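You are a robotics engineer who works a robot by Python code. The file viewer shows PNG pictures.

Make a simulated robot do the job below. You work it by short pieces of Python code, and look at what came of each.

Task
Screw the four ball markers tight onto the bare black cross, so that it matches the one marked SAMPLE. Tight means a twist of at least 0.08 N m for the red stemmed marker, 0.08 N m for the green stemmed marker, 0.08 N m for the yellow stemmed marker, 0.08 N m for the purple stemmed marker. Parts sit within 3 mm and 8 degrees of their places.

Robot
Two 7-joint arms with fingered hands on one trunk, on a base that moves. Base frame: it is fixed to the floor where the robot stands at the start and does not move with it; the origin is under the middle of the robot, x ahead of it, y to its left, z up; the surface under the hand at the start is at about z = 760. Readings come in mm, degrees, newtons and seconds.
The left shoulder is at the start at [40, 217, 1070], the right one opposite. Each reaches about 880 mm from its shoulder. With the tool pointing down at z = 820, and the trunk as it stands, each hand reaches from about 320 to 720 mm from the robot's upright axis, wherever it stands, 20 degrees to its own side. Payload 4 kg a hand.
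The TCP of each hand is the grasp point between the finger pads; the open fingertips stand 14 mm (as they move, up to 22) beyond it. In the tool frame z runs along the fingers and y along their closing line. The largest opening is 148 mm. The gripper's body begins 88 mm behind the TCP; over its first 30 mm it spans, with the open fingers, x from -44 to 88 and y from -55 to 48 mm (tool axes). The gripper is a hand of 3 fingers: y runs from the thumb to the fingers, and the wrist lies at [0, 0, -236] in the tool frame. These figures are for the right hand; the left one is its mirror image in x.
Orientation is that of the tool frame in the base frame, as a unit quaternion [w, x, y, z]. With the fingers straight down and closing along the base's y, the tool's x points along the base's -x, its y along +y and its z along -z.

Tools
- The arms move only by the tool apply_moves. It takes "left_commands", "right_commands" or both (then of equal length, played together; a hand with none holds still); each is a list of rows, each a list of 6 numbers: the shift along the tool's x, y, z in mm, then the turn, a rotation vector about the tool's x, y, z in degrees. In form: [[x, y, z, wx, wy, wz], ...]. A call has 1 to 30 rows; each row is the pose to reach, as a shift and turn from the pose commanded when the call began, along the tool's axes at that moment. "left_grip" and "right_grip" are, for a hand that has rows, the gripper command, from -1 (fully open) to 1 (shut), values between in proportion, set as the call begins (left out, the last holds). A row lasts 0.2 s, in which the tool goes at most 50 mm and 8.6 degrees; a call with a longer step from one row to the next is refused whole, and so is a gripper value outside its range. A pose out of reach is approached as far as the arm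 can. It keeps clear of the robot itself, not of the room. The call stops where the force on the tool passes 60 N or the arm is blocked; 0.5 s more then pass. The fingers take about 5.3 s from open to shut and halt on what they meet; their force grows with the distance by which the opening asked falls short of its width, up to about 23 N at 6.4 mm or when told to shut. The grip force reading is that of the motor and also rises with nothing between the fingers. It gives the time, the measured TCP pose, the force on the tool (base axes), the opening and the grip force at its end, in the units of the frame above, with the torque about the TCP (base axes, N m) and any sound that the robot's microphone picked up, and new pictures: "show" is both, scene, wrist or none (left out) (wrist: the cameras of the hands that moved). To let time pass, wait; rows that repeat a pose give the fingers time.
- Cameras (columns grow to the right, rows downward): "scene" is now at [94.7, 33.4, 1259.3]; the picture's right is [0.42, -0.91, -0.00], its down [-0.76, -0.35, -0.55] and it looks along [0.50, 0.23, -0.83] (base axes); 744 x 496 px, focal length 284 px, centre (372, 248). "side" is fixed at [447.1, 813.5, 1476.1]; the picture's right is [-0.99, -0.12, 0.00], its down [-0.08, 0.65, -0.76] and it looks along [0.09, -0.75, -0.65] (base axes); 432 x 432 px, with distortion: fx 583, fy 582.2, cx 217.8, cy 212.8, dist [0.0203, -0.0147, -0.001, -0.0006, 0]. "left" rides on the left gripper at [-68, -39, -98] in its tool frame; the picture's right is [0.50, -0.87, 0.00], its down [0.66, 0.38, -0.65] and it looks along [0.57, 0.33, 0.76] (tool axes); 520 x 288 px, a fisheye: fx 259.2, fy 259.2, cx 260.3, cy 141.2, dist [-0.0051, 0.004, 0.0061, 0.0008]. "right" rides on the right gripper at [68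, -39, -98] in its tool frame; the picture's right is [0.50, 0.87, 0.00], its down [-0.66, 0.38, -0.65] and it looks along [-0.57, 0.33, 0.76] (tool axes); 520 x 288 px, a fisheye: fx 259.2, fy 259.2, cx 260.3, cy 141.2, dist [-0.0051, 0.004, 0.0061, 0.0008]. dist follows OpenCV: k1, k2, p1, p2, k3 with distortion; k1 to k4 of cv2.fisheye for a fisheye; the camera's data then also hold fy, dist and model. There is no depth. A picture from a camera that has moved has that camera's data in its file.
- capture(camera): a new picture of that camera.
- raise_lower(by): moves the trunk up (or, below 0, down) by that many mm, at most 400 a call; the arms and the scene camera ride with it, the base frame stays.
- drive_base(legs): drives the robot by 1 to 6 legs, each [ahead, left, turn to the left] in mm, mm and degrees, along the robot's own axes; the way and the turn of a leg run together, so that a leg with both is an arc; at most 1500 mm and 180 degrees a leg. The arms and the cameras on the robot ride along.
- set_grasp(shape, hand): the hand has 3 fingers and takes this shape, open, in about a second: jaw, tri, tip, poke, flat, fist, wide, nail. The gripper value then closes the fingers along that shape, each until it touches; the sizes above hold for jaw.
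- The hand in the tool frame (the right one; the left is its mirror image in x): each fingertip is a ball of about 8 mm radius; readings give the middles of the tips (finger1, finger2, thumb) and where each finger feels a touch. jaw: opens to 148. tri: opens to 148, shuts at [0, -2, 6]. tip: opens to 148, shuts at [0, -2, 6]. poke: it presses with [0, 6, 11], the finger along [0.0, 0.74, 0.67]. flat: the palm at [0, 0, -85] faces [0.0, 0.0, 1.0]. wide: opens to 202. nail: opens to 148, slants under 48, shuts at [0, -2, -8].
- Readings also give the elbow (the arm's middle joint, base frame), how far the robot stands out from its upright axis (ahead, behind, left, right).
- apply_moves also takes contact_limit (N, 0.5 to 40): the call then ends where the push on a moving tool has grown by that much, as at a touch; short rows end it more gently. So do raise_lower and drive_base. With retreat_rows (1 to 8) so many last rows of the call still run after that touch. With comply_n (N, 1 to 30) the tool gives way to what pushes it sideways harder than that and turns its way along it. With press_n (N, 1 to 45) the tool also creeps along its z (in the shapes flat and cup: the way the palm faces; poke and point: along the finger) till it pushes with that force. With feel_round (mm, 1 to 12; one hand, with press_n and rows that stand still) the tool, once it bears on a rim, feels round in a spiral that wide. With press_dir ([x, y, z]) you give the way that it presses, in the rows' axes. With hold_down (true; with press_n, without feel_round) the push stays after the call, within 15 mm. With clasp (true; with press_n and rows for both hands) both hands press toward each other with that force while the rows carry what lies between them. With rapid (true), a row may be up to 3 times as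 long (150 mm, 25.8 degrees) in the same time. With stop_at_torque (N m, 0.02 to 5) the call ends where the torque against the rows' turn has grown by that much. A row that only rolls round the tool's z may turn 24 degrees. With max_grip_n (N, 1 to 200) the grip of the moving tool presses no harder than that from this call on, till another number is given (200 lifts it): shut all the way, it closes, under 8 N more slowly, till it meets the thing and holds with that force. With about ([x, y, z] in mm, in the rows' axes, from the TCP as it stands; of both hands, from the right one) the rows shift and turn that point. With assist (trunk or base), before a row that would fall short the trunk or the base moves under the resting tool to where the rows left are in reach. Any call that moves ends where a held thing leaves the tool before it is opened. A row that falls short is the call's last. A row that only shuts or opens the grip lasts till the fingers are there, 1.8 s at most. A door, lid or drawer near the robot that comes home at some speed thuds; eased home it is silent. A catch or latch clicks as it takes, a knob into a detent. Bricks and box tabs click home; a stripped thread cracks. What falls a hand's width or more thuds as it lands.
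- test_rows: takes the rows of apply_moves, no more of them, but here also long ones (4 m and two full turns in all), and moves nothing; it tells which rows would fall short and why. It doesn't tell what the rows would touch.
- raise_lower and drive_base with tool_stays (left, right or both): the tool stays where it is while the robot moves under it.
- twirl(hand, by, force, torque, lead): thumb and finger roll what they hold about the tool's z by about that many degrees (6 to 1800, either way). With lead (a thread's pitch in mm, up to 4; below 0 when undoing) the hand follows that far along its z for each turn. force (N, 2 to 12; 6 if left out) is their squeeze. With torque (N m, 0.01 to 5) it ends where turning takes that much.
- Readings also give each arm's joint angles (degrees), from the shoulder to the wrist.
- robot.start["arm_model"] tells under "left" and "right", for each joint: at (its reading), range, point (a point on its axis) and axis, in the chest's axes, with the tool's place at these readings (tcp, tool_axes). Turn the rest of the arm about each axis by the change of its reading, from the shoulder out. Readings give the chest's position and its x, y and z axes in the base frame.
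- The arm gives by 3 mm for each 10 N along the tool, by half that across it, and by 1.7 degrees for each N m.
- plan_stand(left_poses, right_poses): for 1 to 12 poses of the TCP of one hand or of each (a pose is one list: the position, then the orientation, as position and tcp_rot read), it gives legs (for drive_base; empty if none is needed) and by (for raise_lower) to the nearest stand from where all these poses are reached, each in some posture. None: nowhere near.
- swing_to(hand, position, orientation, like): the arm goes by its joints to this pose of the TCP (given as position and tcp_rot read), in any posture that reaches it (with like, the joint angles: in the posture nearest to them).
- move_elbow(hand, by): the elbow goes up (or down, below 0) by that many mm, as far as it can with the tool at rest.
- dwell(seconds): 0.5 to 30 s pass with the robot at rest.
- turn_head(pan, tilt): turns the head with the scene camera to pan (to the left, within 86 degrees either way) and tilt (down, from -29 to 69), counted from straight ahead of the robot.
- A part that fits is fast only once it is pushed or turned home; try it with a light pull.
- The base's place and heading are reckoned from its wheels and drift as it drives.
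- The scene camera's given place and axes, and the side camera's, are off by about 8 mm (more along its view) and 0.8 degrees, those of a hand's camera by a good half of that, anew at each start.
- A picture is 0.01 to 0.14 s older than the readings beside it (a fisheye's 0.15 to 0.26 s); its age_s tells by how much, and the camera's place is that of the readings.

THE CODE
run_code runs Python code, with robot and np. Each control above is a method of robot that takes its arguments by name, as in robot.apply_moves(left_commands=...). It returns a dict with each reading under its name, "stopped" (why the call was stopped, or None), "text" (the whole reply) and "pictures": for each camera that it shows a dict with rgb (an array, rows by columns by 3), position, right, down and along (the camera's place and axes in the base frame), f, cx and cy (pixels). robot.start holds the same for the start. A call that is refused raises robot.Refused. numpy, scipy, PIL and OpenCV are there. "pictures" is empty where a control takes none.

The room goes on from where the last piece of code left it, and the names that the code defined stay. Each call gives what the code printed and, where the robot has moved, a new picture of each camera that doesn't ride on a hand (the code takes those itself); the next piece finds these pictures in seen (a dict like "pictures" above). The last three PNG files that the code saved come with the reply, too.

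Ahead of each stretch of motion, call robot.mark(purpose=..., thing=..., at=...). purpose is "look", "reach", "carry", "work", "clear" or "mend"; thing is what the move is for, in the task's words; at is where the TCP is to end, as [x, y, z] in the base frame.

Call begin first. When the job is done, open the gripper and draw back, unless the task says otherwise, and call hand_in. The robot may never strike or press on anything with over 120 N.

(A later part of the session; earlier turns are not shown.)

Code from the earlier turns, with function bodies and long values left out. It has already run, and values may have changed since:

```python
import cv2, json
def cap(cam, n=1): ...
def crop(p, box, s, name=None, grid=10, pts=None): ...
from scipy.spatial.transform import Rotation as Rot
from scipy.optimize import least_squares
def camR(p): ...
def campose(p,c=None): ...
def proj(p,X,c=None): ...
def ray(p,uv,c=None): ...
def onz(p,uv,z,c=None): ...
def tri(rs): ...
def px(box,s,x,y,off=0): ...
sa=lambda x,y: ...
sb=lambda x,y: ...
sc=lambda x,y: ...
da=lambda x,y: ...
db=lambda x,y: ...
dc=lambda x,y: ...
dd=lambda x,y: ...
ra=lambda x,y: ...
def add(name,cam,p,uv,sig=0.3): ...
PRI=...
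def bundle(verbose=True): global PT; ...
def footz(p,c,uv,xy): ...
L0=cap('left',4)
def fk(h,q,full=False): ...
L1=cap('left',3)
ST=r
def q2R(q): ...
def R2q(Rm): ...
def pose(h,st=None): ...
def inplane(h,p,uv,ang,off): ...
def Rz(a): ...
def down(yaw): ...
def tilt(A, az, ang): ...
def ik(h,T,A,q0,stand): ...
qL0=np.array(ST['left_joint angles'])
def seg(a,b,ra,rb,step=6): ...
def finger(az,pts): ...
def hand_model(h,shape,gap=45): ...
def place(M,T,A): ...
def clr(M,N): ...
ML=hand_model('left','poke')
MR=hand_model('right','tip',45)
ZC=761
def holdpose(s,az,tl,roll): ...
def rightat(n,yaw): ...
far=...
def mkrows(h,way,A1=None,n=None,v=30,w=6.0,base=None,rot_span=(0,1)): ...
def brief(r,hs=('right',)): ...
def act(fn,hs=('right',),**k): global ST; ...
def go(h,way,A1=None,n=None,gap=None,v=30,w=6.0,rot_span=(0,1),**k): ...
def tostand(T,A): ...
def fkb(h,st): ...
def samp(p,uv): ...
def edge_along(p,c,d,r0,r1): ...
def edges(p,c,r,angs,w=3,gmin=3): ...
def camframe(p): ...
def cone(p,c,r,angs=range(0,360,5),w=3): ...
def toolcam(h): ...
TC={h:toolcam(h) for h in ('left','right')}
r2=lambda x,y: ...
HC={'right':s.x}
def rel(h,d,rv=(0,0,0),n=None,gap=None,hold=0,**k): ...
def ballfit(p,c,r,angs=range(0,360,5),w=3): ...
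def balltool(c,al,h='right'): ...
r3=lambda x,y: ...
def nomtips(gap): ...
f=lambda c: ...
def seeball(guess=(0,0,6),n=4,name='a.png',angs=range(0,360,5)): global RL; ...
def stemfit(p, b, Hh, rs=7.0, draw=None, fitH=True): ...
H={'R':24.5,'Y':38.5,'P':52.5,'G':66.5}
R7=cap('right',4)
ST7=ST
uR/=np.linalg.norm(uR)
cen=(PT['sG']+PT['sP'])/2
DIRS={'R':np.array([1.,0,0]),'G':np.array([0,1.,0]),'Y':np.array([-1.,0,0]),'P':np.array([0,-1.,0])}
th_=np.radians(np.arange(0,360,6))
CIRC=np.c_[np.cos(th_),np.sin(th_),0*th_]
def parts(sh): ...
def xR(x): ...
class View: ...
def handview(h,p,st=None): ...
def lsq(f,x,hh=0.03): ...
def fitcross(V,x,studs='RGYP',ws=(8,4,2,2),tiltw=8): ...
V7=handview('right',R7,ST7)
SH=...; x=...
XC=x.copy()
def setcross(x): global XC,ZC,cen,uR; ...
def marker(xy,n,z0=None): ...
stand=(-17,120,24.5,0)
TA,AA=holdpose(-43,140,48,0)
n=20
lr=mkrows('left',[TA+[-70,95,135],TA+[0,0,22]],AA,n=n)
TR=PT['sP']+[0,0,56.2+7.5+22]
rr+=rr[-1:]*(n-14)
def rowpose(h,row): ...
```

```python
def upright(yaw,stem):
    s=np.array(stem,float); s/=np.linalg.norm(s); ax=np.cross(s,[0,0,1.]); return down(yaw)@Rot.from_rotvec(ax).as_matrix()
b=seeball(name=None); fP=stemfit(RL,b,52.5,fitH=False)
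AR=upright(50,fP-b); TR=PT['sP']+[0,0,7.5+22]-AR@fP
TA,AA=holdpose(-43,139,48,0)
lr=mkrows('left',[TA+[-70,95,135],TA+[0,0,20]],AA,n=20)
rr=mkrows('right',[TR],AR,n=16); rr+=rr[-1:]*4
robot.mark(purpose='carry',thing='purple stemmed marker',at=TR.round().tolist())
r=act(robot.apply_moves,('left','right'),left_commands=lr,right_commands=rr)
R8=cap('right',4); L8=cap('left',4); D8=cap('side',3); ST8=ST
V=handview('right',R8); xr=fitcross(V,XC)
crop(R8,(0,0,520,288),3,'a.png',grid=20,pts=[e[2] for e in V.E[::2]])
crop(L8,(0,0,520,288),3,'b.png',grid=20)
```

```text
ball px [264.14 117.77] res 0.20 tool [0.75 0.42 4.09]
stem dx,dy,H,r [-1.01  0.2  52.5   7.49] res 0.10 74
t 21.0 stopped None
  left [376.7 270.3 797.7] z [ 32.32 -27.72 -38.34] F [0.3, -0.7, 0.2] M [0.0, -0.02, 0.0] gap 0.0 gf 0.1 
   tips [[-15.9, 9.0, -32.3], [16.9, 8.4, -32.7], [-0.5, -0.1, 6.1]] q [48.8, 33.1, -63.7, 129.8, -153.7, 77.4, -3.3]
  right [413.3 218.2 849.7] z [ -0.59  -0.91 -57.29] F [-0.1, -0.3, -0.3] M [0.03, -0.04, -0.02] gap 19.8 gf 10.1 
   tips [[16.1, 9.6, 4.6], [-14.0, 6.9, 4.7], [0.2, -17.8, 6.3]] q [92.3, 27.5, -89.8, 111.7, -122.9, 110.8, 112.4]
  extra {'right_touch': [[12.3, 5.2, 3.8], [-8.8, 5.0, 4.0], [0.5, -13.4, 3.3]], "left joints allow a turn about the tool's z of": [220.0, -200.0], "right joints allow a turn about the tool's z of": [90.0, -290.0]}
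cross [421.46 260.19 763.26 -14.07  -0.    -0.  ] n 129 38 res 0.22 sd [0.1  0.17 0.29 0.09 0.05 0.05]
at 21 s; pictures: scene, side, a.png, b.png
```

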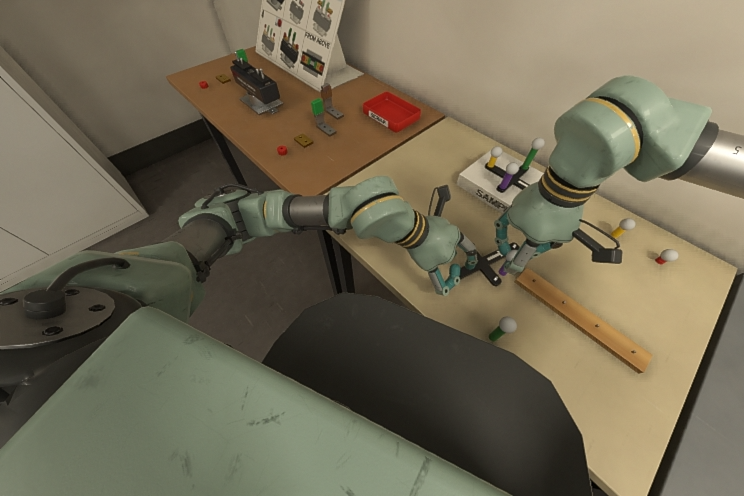

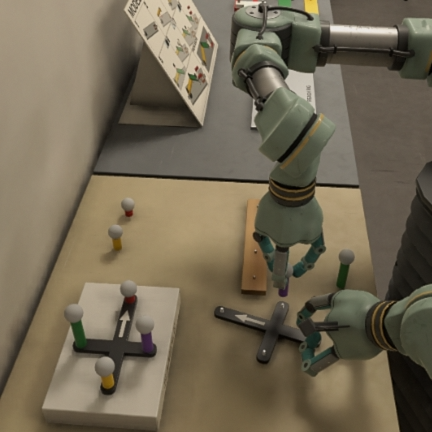

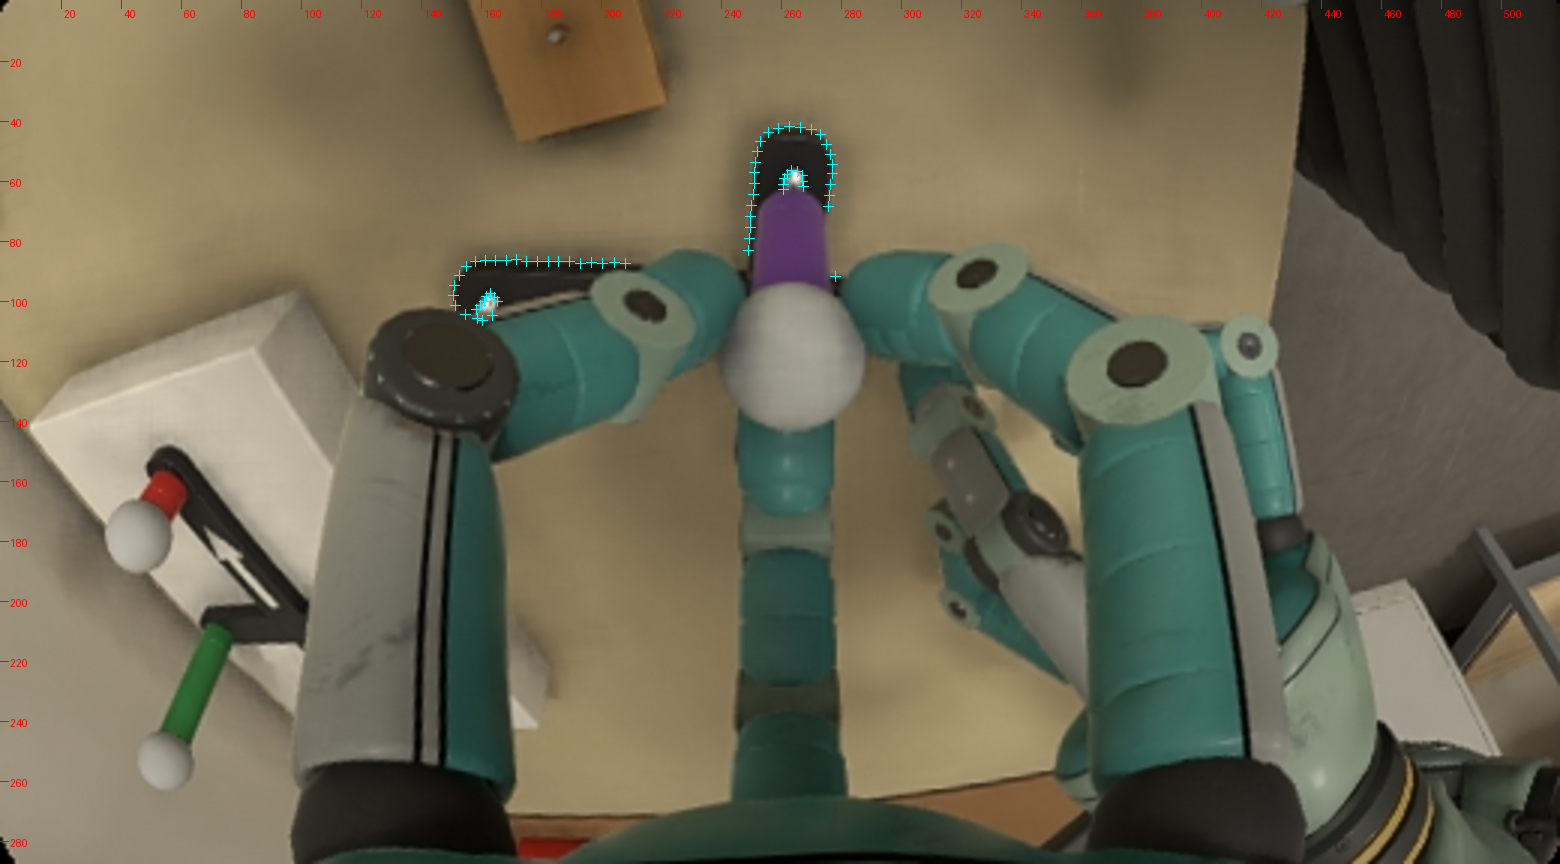

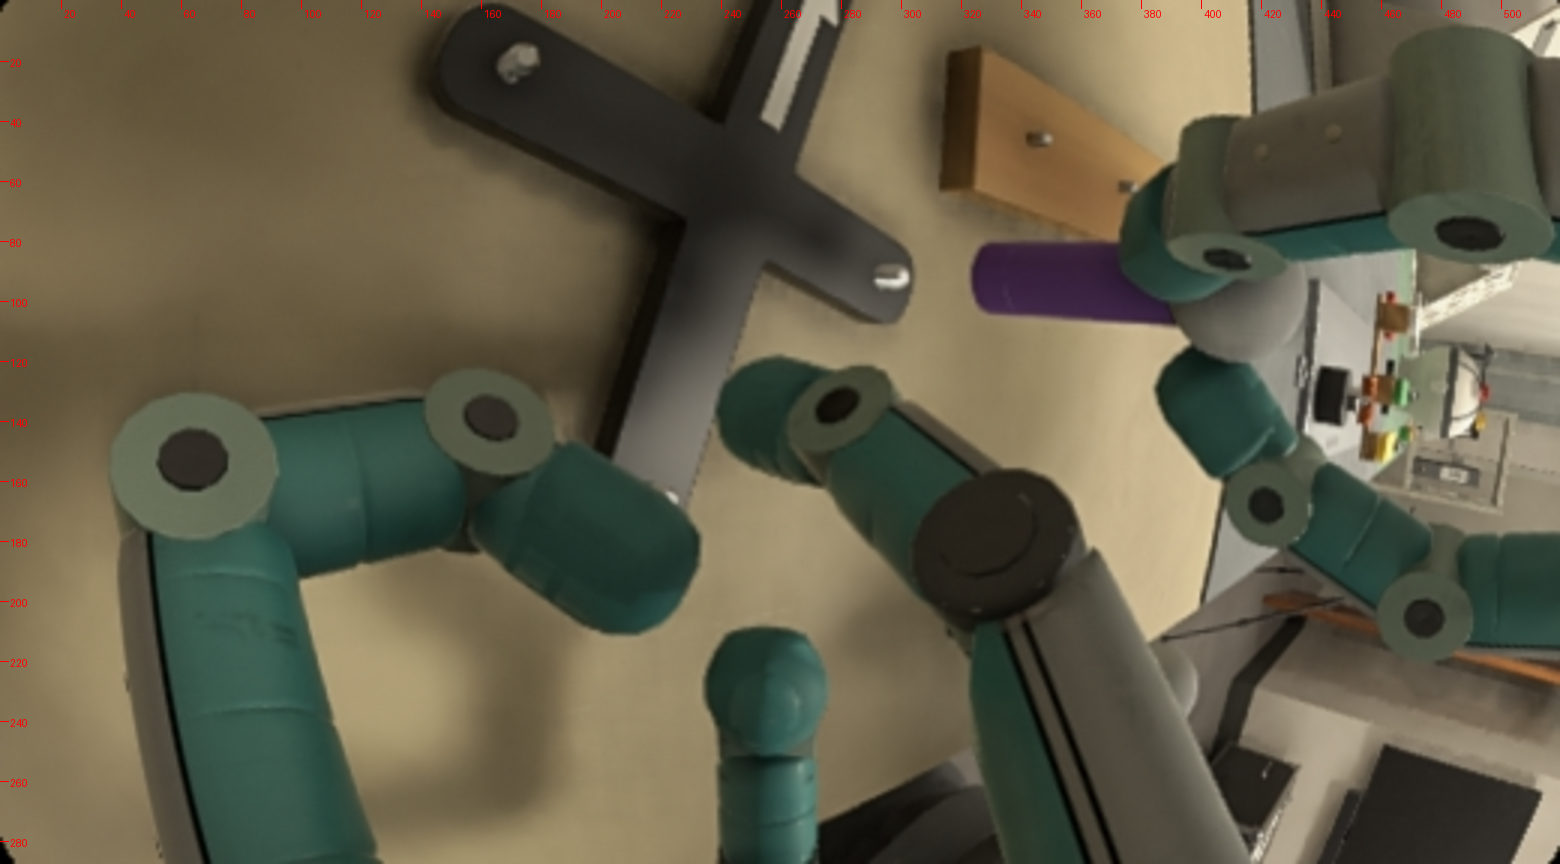

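```python
LO=[]
nt=nomtips(148)
for p,c,rr_,an,X in [(L0,(96,68),17,range(-140,30,5),nt[1]),(L0,(256,229.5),12.5,range(180,361,5),nt[0]),(L0,(415,68),17,range(150,320,5),nt[2]),
                    (L1,(256,137),17,range(100,275,5),np.array([0,0,6.])),(L1,(209,185),25,range(-50,120,5),np.array([-16.1,9,-32.4])),(L1,(255,228),20,range(150,391,5),np.array([16.3,8.9,-32.5]))]:
    c,al,res,E=cone(p,c,rr_,an); LO.append((X,c)); print(c,np.sin(al)*np.linalg.norm(X-TC['left']['position']),res)
f=lambda c:np.r_[np.concatenate([(proj(TC['left'],X,c)-uv)/0.7 for X,uv in LO]),c/PRI['left']]
s=least_squares(f,np.zeros(6)); HC['left']=s.x; print(s.x,np.round(s.fun*.7,1))
VL=handview('left',L8); xl=fitcross(VL,XC,ws=(10,6,4,2,2))
T,A=pose('left'); tip=T+A@[0,0,6]; print('tip in cross frame',xR(xl).T@(tip-xl[:3]))
crop(L8,(100,0,460,220),4,'a.png',grid=20,pts=[e[2] for e in VL.E[::2]]+[VL.pix(np.r_[tip[:2],xl[2]])])
```

```text
[93.66 70.27] 9.618543216672828 0.14065403476633875
[255.77 229.02] 9.24277849700798 0.09484699970077948
[417.49  70.63] 10.086200977614476 0.15014815392585668
[256.1  137.64] 8.883719354344459 0.11159411719476253
[206.64 185.35] 9.483357213803234 0.3184424614164385
[254.99 228.63] 9.193852534561545 0.2160708718571236
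[ 2.41 -6.73  6.75  0.43 -0.01 -0.3 ] [ 2.3 -2.5  0.2 -1.6 -1.4 -2.4 -1.3  0.8  0.5  3.  -0.2  1.3  0.6 -1.6
  1.2  1.  -0.  -0.7]
cross [419.88 257.34 767.17 -13.97   0.02   0.01] n 296 52 res 0.12 sd [0.04 0.07 0.12 0.03 0.04 0.05]
tip in cross frame [-41.06   0.16  26.5 ]
at 21 s; pictures: a.png
```

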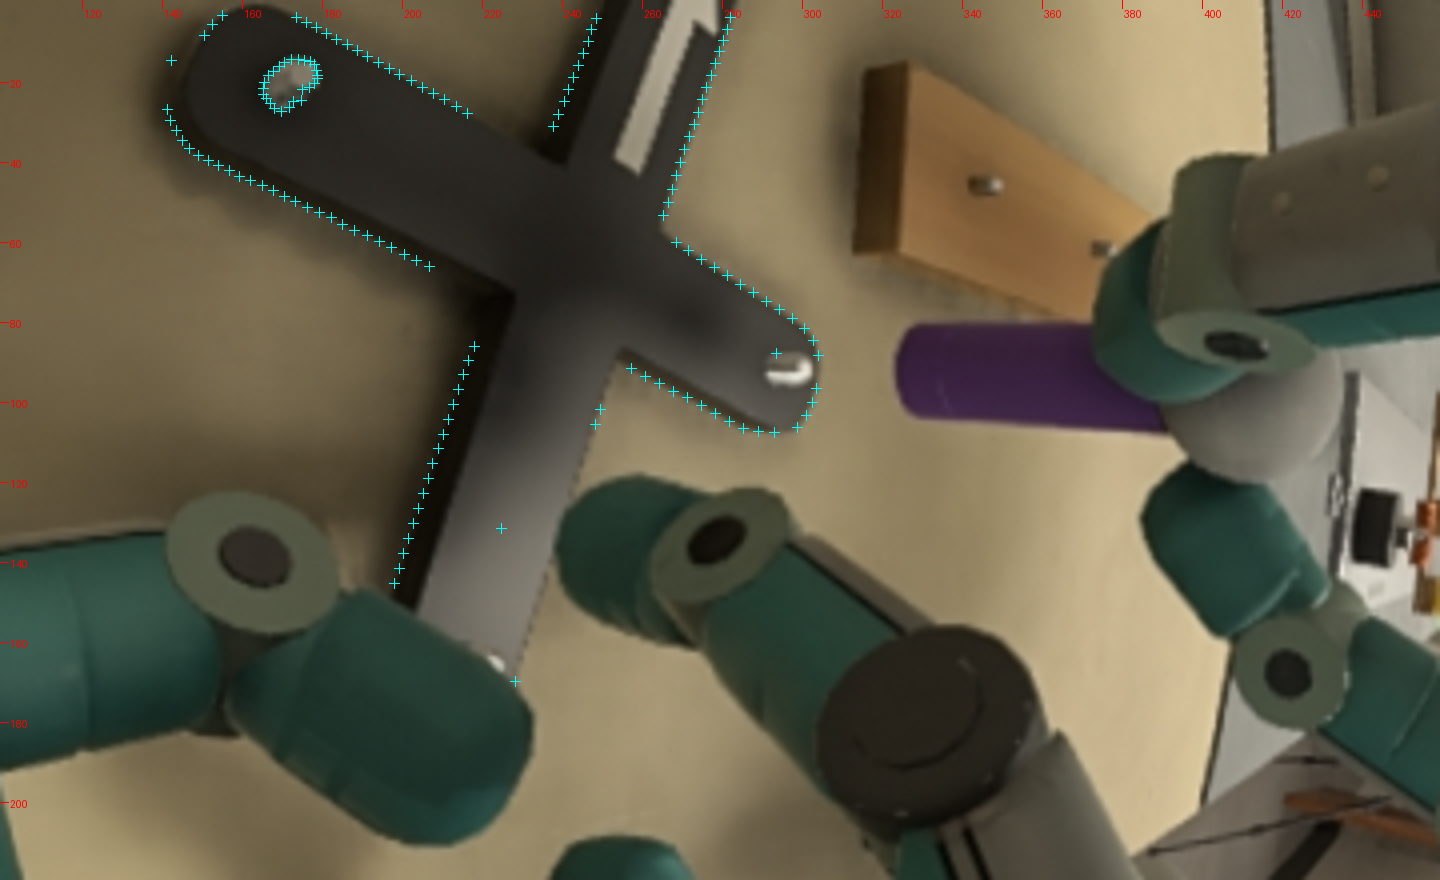

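```python
T,A=pose('left')
robot.mark(purpose='work',thing='bare black cross',at=(T+[0,0,-19]).round().tolist())
dz=A.T@np.array([0,0,-1.])
r=rel('left',A.T@(np.array([0,0,-14.])-uR*1.0),n=3,contact_limit=4)
r=act(robot.apply_moves,('left',),left_commands=[[0]*6]*6,press_n=8,press_dir=dz.round(4).tolist(),hold_down=True)
L9=cap('left',4); R9=cap('right',4)
VL=handview('left',L9); xl=fitcross(VL,xl,ws=(10,6,4,2,2))
T,A=pose('left'); tip=T+A@ST['left_fingertips'][2]; print('tip in cross frame',xR(xl).T@(tip-xl[:3]))
crop(L9,(100,0,460,220),4,'a.png',grid=20,pts=[e[2] for e in VL.E[::2]])
V=handview('right',R9); xr=fitcross(V,xr)
crop(R9,(140,30,310,150),8,'b.png',grid=10,pts=[e[2] for e in V.E[::2]])
```

```text
t 22.0 stopped None
  left [376.2 271.6 783.1] z [ 32.32 -27.72 -38.34] F [-0.9, -0.6, -0.5] M [-0.05, -0.01, 0.01] gap 0.0 gf 0.1 
   tips [[-15.9, 9.0, -32.3], [16.9, 8.4, -32.7], [-0.5, -0.1, 6.1]] q [46.9, 33.3, -64.1, 128.6, -154.3, 75.4, -4.1]
  extra {'right_touch': [[11.9, 6.2, 4.4], [-8.8, 5.1, 4.1], [1.0, -13.1, 4.0]], "left joints allow a turn about the tool's z of": [220.0, -200.0]}
t 23.8 stopped None
  left [377.6 270.9 778.9] z [ 32.48 -27.94 -38.05] F [0.6, -0.4, 7.2] M [-0.1, -0.07, 0.0] gap 0.0 gf 0.1 
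   tips [[-15.9, 9.0, -32.3], [16.9, 8.4, -32.7], [0.1, -2.6, 7.9]] q [45.9, 33.4, -64.0, 128.0, -154.1, 73.9, -4.5]
  extra {'left_mean force': [-0.47, 0.32, 5.44], 'left_still pressing with': 8, 'left_touch': [None, None, [1.2, -0.3, 14.6]], 'right_mean force': [-0.05, -0.09, 0.01], 'right_touch': [[11.8, 6.3, 3.6], [-9.1, 5.1, 3.4], [1.0, -12.9, 4.1]], "left joints allow a turn about the tool's z of": [220.0, -200.0]}
cross [423.23 256.09 767.52 -13.85   0.05   0.05] n 265 35 res 0.13 sd [0.04 0.08 0.1  0.04 0.05 0.05]
tip in cross frame [-41.1   -0.08   8.04]
cross [423.19 259.12 762.81 -14.15  -0.    -0.  ] n 145 41 res 0.22 sd [0.09 0.15 0.27 0.08 0.05 0.05]
at 24 s; pictures: scene, side, a.png, b.png
```

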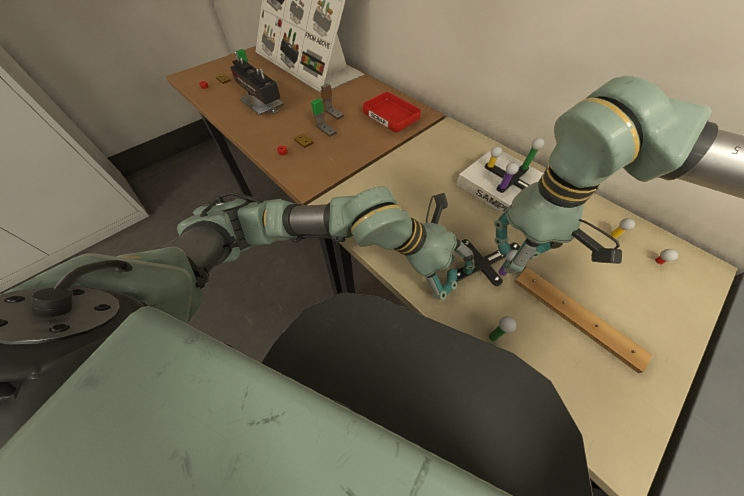

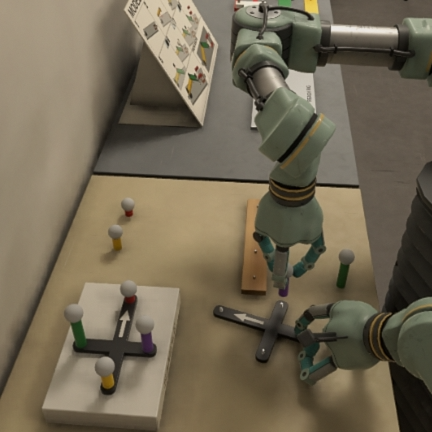

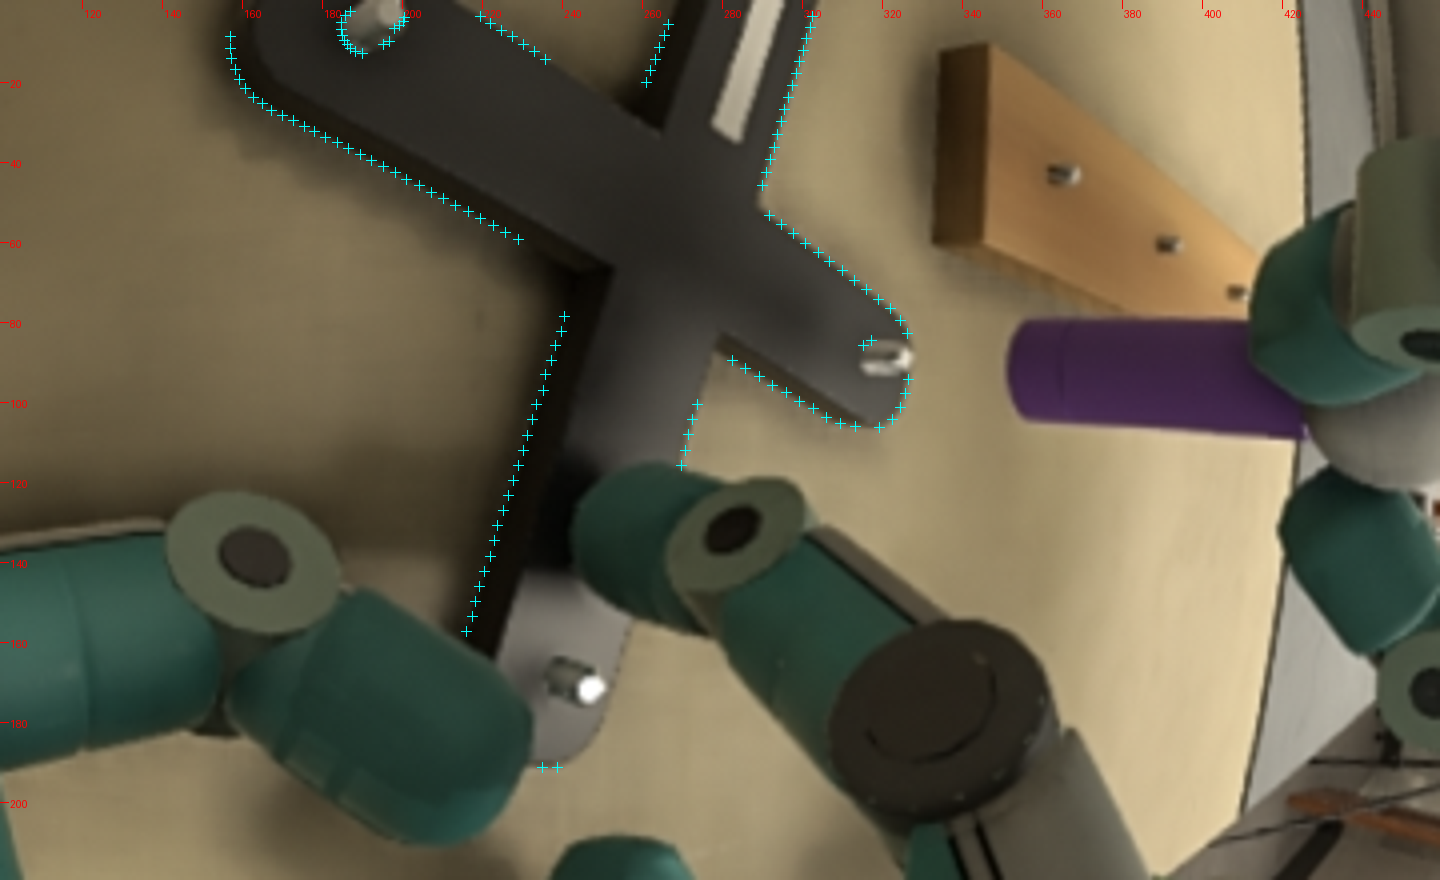

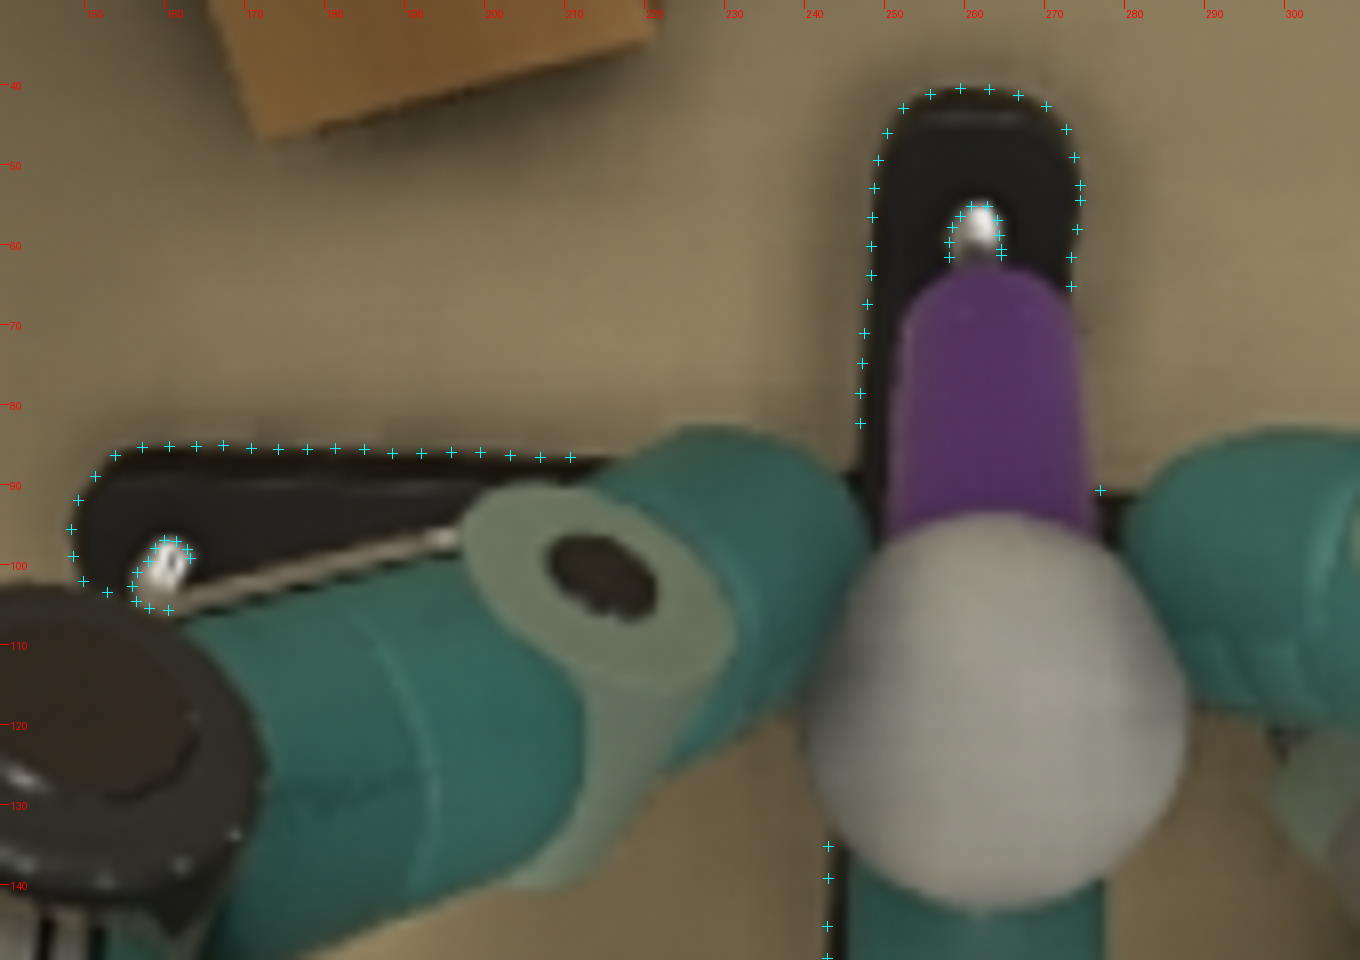

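```python
SH=np.r_[SH[:9],7.5]
def parts(sh):
    L=dict(zip('RGYP',sh[:4])); o=[]; w=sh[4]; rc=min(sh[9],w)
    for a,b in ('RY','GP'):
        o.append(np.vstack([CIRC*rc+DIRS[k]*(L[k]+sh[5]+w-rc)+sg*(w-rc)*np.cross([0,0,1],DIRS[k])+[0,0,z] for k in (a,b) for sg in (1,-1) for z in (0,-sh[6])]))
    for k in 'RGYP': o.append(np.vstack([CIRC*sh[7]+DIRS[k]*L[k]+[0,0,z] for z in (0,sh[8])]))
    return o
VS=[V7,handview('left',L8,ST8),VL,V]; xs=[XC.copy(),np.array([419.88,257.34,767.17,-13.97,0,0]),xl,xr]
for it in range(2):
    for v,x in zip(VS,xs): v.find(x,SH,2)
    def f(y):
        sh=y[24:]; return np.concatenate([np.r_[v.res(y[6*i:6*i+6],sh),np.repeat(y[6*i+4:6*i+6]*0.5,16)] for i,v in enumerate(VS)]+[np.repeat(sh[:4]-[86,52,60,42],16)])
    so=lsq(f,np.r_[np.concatenate(xs),SH]); xs=list(so.x[:24].reshape(4,6)); SH=so.x[24:]
    print(np.array(xs),SH,[np.median(np.abs(v.res(x,SH))).round(2) for v,x in zip(VS,xs)])
xl,xr=xs[2],xs[3]
COL={'P':lambda c:c[2]>1.2*c[1] and c[0]>1.15*c[1],'G':lambda c:c[1]>1.25*c[0] and c[1]>1.25*c[2],'R':lambda c:c[0]>1.7*c[1],'Y':lambda c:c[0]>2.2*c[2] and c[1]>1.7*c[2]}
def markerfit(views,n,y0,ball=None,rs=7.25):
    # y: foot (3) and lean of the ball over the foot (2), in the cross frame relative to the stud's base
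    s0=DIRS[n]*SH['RGYP'.index(n)]; Hh=H[n]
    def geo(y):
        Rm=Rot.from_rotvec([-y[4]/Hh,y[3]/Hh,0]).as_matrix(); return np.vstack([CIRC*y[5],CIRC*y[5]+[0,0,Hh]])@Rm.T+s0+y[:3], s0+y[:3]+Rm@[0,0,Hh]
    hull=lambda v,x,y:cv2.convexHull(v.P(geo(y)[0]@xR(x).T+x[:3]).astype(np.float32))
    y=np.r_[y0[:5],rs].astype(float)
    for w in (5,3,2):
        for v,x in views:
            B=xR(x)@geo(y)[1]+x[:3]; cb=v.pix(B); rb=v.f*12.5/np.linalg.norm(B-v.t); v.ME=[]
            hl=hull(v,x,y)[:,0].astype(float); hl=np.vstack([hl,hl[:1]]); ss=np.r_[0,np.cumsum(np.linalg.norm(np.diff(hl,axis=0),axis=1))]
            at=lambda u:np.array([np.interp(u%ss[-1],ss,hl[:,0]),np.interp(u%ss[-1],ss,hl[:,1])])
            for u in np.arange(0,ss[-1],max(1.0,ss[-1]/500)):
                cp=v.topix(at(u))
                if np.linalg.norm(cp-cb)<rb+2 or not(3<cp[0]<516 and 3<cp[1]<284): continue
                tg=v.topix(at(u+.5))-v.topix(at(u-.5)); d=np.array([tg[1],-tg[0]]); d/=np.linalg.norm(d)
                e,g,ok=edge_along(v.p,cp,d,-w,w)
                if not ok or g<3: continue
                ci,co=samp(v.p,np.array([e-2*d,e+2.5*d]))
                if COL[n](ci) and not COL[n](co) and co[0]>0.85*co[1]: v.ME.append((v.frompix(e),e))
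        def f(y):
            o=[]
            for v,x in views:
                hh=hull(v,x,y); o+=[cv2.pointPolygonTest(hh,(float(u[0]),float(u[1])),True) for u,e in v.ME]
            if ball is not None: o+=list(np.repeat(geo(y)[1]-ball,12))
            return np.array(o+[(y[5]-rs)*1]*10)
        so=lsq(f,y); y=so.x
    print(n,'foot',y[:3],'lean deg',np.degrees(y[3:5]/Hh),'r %.2f'%y[5],[len(v.ME) for v,x in views],'res %.2f'%np.median(np.abs(so.fun)))
    return y
def measure(n,useleft=True,lbox=(230,20,450,150),refit_left=False,guess=(0.5,0.3,4)):
    global xr,xl,V,VL,LL,yM,bT
    bT=seeball(guess,name=None); V=handview('right',RL); xr=fitcross(V,xr,tiltw=3)
    T,A=pose('right'); B=xR(xr).T@(T+A@bT-xr[:3]); s0=DIRS[n]*SH['RGYP'.index(n)]; print('ball over stud',B-s0)
    yM=markerfit([(V,xr)],n,np.r_[B-s0-[0,0,H[n]],0,0],B)
    LL=cap('left',4); VL=handview('left',LL)
    if useleft:
        xl=fitcross(VL,xl,tiltw=3); yM=markerfit([(V,xr),(VL,xl)],n,yM,B)
    crop(LL,lbox,6,'b.png',grid=10,pts=[e[1] for e in VL.ME[::3]] if useleft else None)
    crop(RL,(140,20,380,200),6,'a.png',grid=10,pts=[e[2] for e in V.E[::2]]+[e[1] for e in V.ME[::3]])
    return yM
y=measure('P')
```

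```text
[[423.6  258.59 762.77 -14.3    0.02   0.09]
 [419.94 257.12 766.91 -13.97   0.16  -0.02]
 [423.22 256.05 767.51 -13.88   0.22   0.12]
 [423.07 258.9  763.1  -14.01  -0.    -0.01]] [85.89 52.07 60.09 42.02  9.86  2.14  7.11  2.26  6.74  8.09] [np.float64(0.11), np.float64(0.1), np.float64(0.1), np.float64(0.15)]
[[423.51 258.52 763.   -14.3    0.05   0.1 ]
 [419.96 257.06 766.85 -13.99   0.13   0.02]
 [423.25 255.98 767.47 -13.88   0.21   0.14]
 [423.03 258.8  763.27 -13.98  -0.02  -0.01]] [85.89 52.03 60.12 42.02  9.85  2.02  7.17  2.26  6.66  8.04] [np.float64(0.12), np.float64(0.11), np.float64(0.11), np.float64(0.17)]
ball px [263.72 118.56] res 0.20 tool [0.38 0.39 3.83]
cross [423.03 258.78 763.31 -13.98  -0.01  -0.  ] n 142 42 res 0.14 sd [0.08 0.14 0.29 0.08 0.13 0.13]
ball over stud [-0.26  0.02 82.46]
P foot [-0.63 -1.14 29.98] lean deg [0.51 1.27] r 7.48 [80] res 0.11
cross [423.25 255.98 767.47 -13.88   0.19   0.14] n 266 36 res 0.11 sd [0.03 0.07 0.09 0.04 0.08 0.09]
P foot [-0.69 -1.1  29.5 ] lean deg [0.64 1.29] r 7.38 [80, 195] res 0.12
at 24 s; pictures: b.png, a.png
```

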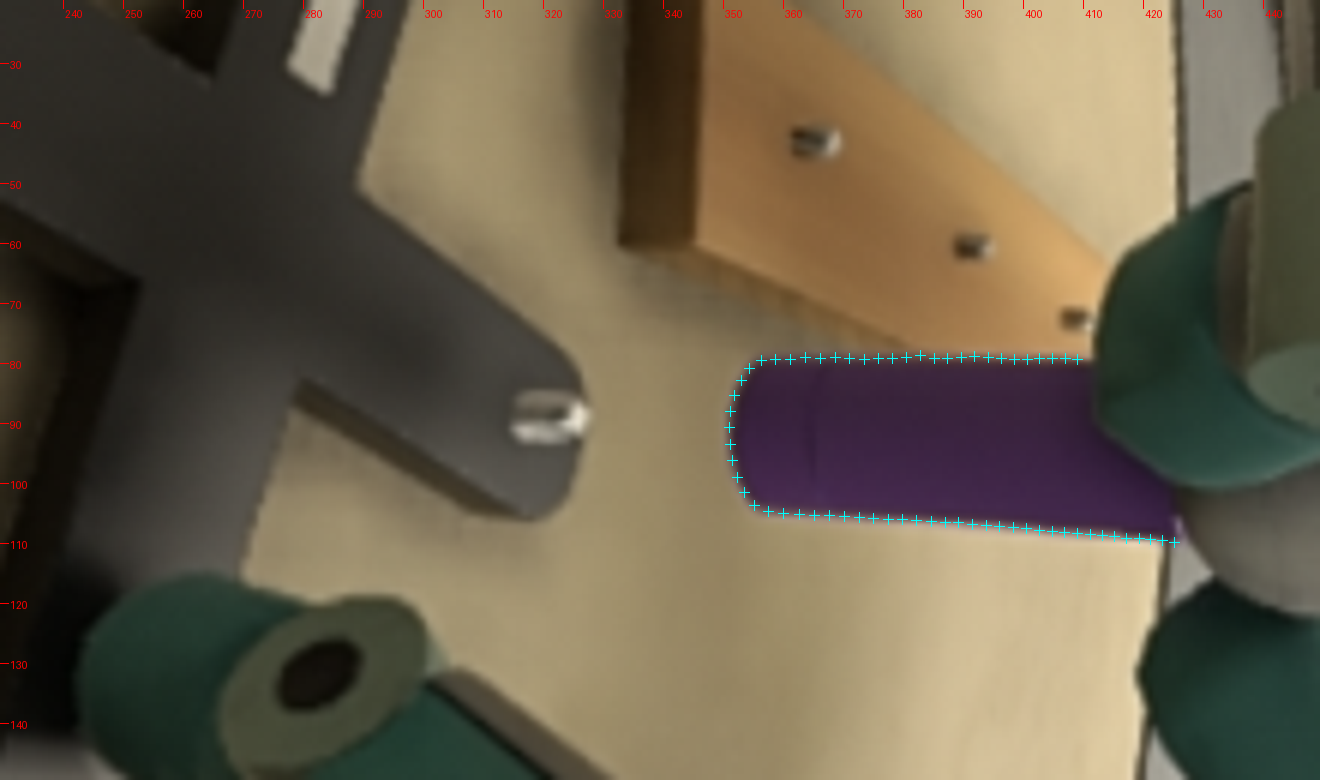

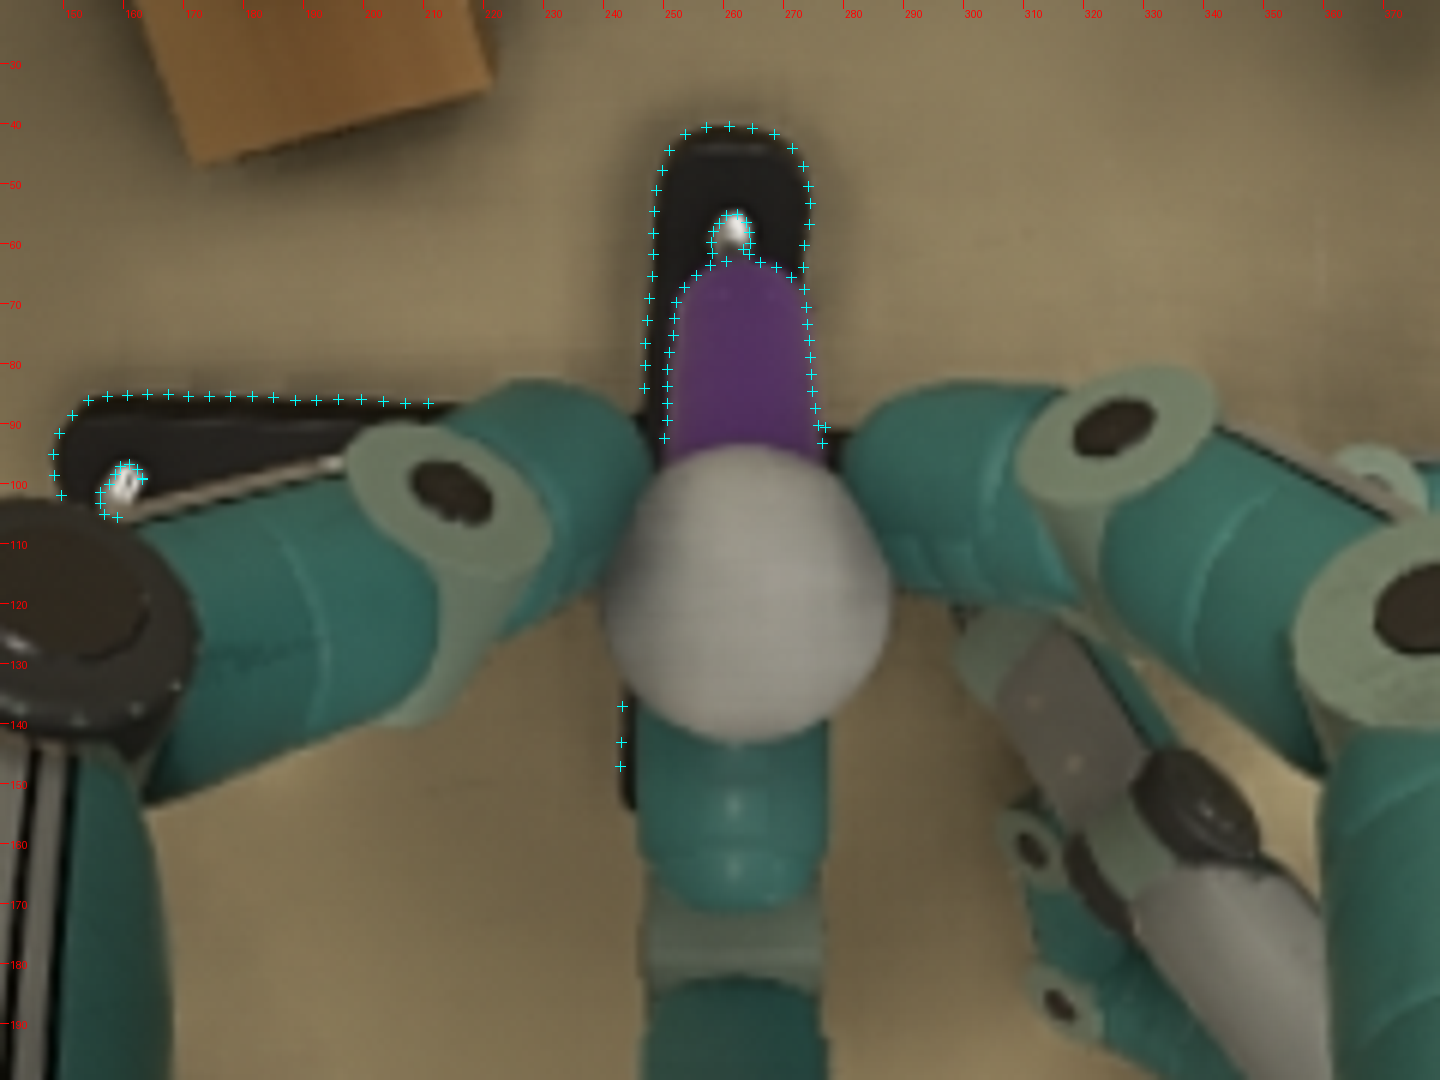

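```python
def align(n,z,lean=1.0,nrows=None,**k):
    T,A=pose('right'); C=xR(xr); F=xr[:3]+C@(DIRS[n]*SH['RGYP'.index(n)]+yM[:3]); Ft=A.T@(F-T)
    rv=-lean*C@np.array([-yM[4],yM[3],0])/H[n]; A1=Rot.from_rotvec(rv).as_matrix()@A
    T1=F+C@(np.array([0,0,z])-yM[:3])-A1@Ft
    d=A.T@(T1-T); print('move',d,np.degrees(A.T@rv))
    return rel('right',d,np.degrees(A.T@rv),n=nrows,**k)
r=align('P',11,0.8,nrows=3)
print(ST['left_wrist_force'])
y=measure('P')
```

```text
move [-0.5  -0.09 18.47] [ 0.02 -1.15  0.  ]
t 25.0 stopped None
  right [413.3 216.4 830.1] z [  0.1    0.05 -57.3 ] F [-0.6, -0.2, -0.7] M [0.02, -0.01, 0.0] gap 20.3 gf 12.3 
   tips [[15.8, 9.9, 4.7], [-13.0, 7.5, 4.7], [-0.6, -17.2, 4.8]] q [90.0, 28.1, -90.5, 112.8, -125.3, 108.7, 113.9]
  extra {'left_still pressing with': 8, 'left_touch': [None, None, [2.0, 1.1, 15.2]], 'right_touch': [[12.6, 6.7, 3.9], [-9.9, 4.4, 3.5], [1.1, -11.6, 3.5]], "right joints allow a turn about the tool's z of": [80.0, -290.0]}
[1.5, -1.5, 8.4]
ball px [264.06 118.74] res 0.17 tool [0.68 0.4  3.32]
cross [423.01 258.04 763.12 -14.14   0.02  -0.1 ] n 98 0 res 0.20 sd [0.09 0.2  0.36 0.09 0.13 0.12]
ball over stud [ 0.2  -1.12 63.69]
P foot [ 0.73 -1.53 11.21] lean deg [-0.44  0.47] r 7.49 [82] res 0.11
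cross [422.64 256.55 767.43 -14.08   0.11   0.13] n 305 51 res 0.11 sd [0.03 0.06 0.08 0.05 0.08 0.09]
P foot [ 0.84 -1.51 10.95] lean deg [-0.52  0.47] r 7.36 [81, 153] res 0.12
at 25 s; pictures: scene, side, b.png, a.png
```

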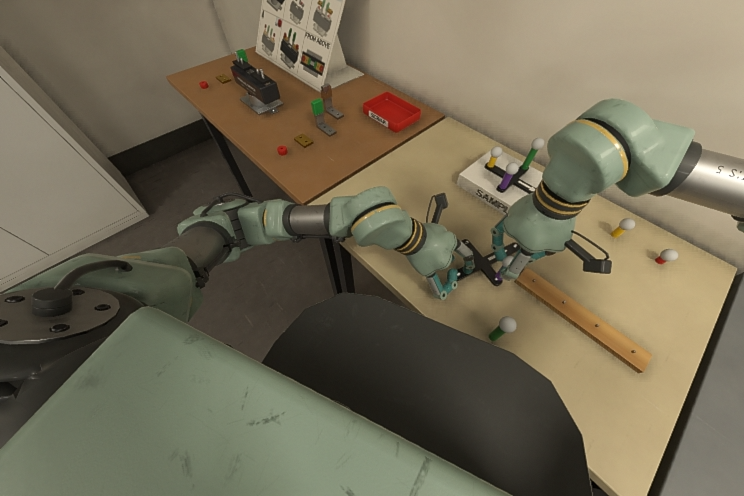

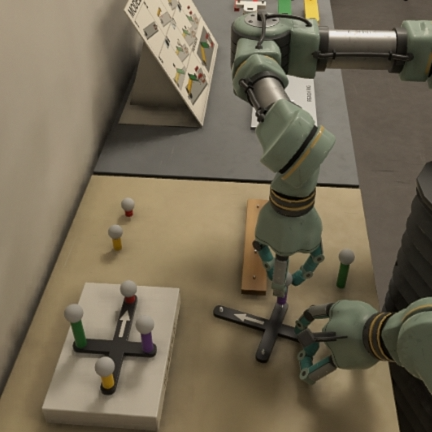

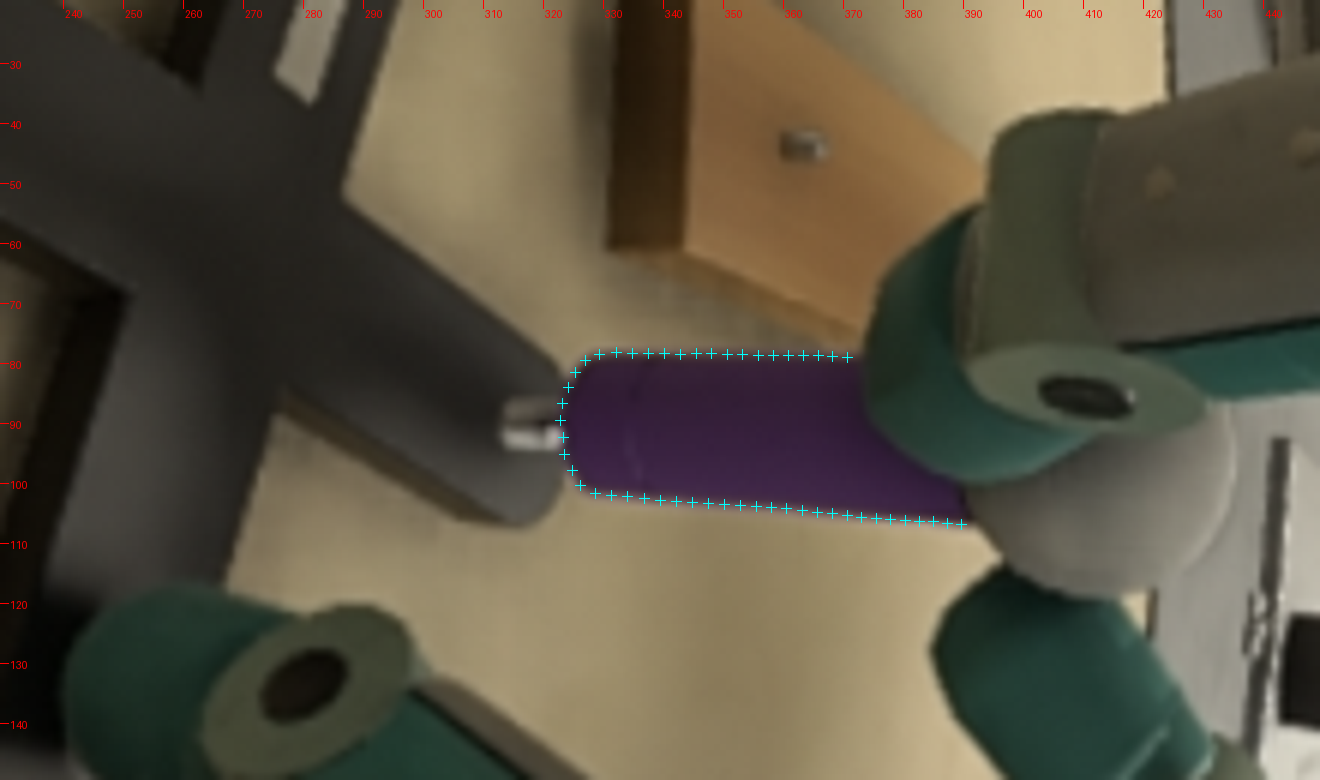

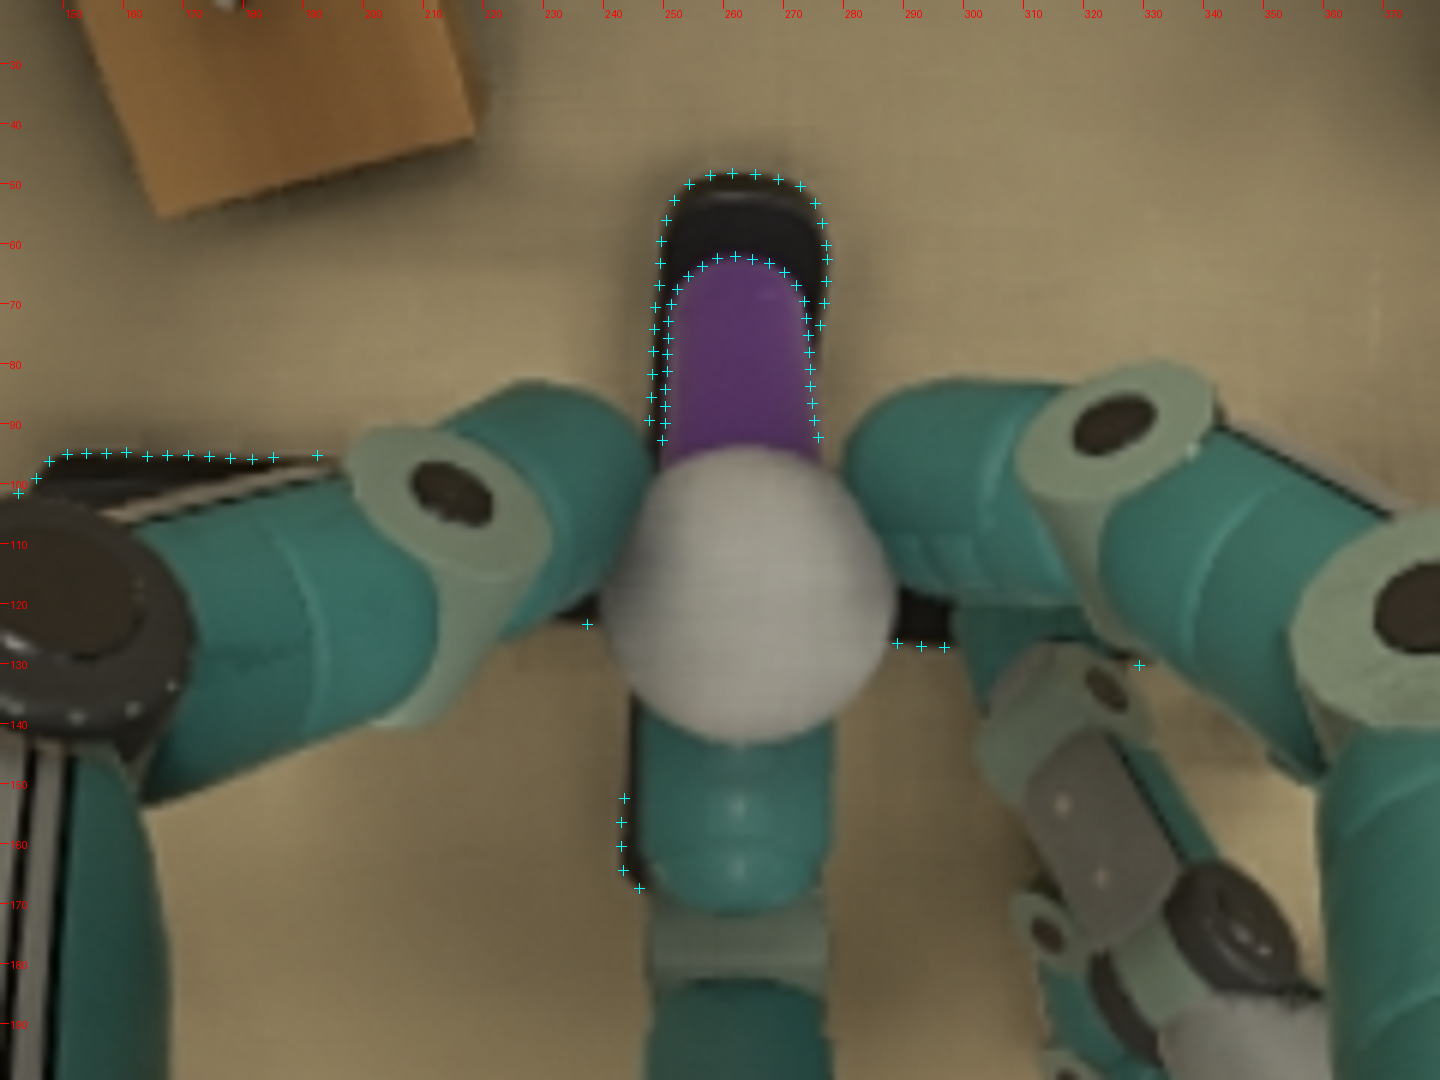

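```python
r=align('P',8.3,0,nrows=2)
print(ST['left_wrist_force'])
y=measure('P')
```

```text
move [-1.    1.41  2.65] [0. 0. 0.]
t 26.9 stopped None
  right [412.7 221.  828.5] z [  0.01   0.26 -57.3 ] F [0.2, 0.4, -0.9] M [0.01, 0.02, 0.0] gap 20.8 gf 13.2 
   tips [[15.8, 9.9, 4.7], [-13.2, 7.0, 5.0], [-0.6, -17.2, 4.8]] q [89.7, 27.8, -90.5, 112.8, -125.7, 108.5, 114.3]
  extra {'left_still pressing with': 8, 'left_touch': [None, None, [1.2, 1.9, 15.1]], 'right_touch': [[11.6, 6.2, 4.3], [-9.2, 5.8, 4.2], [1.2, -12.7, 4.5]], "right joints allow a turn about the tool's z of": [80.0, -290.0]}
[2.5, -2.0, 8.2]
ball px [263.65 118.91] res 0.15 tool [0.55 0.24 3.22]
cross [422.58 260.75 763.99 -14.28   0.04  -0.06] n 109 0 res 0.19 sd [0.07 0.18 0.33 0.07 0.13 0.11]
ball over stud [-0.18  0.73 61.32]
P foot [0.25 0.54 8.83] lean deg [-0.31  0.22] r 7.54 [80] res 0.14
cross [422.04 256.16 765.72 -14.09   0.09   0.18] n 294 45 res 0.11 sd [0.03 0.06 0.08 0.05 0.08 0.09]
P foot [0.21 0.71 8.02] lean deg [-0.65 -0.13] r 7.38 [79, 147] res 0.21
at 27 s; pictures: scene, side, b.png, a.png
```

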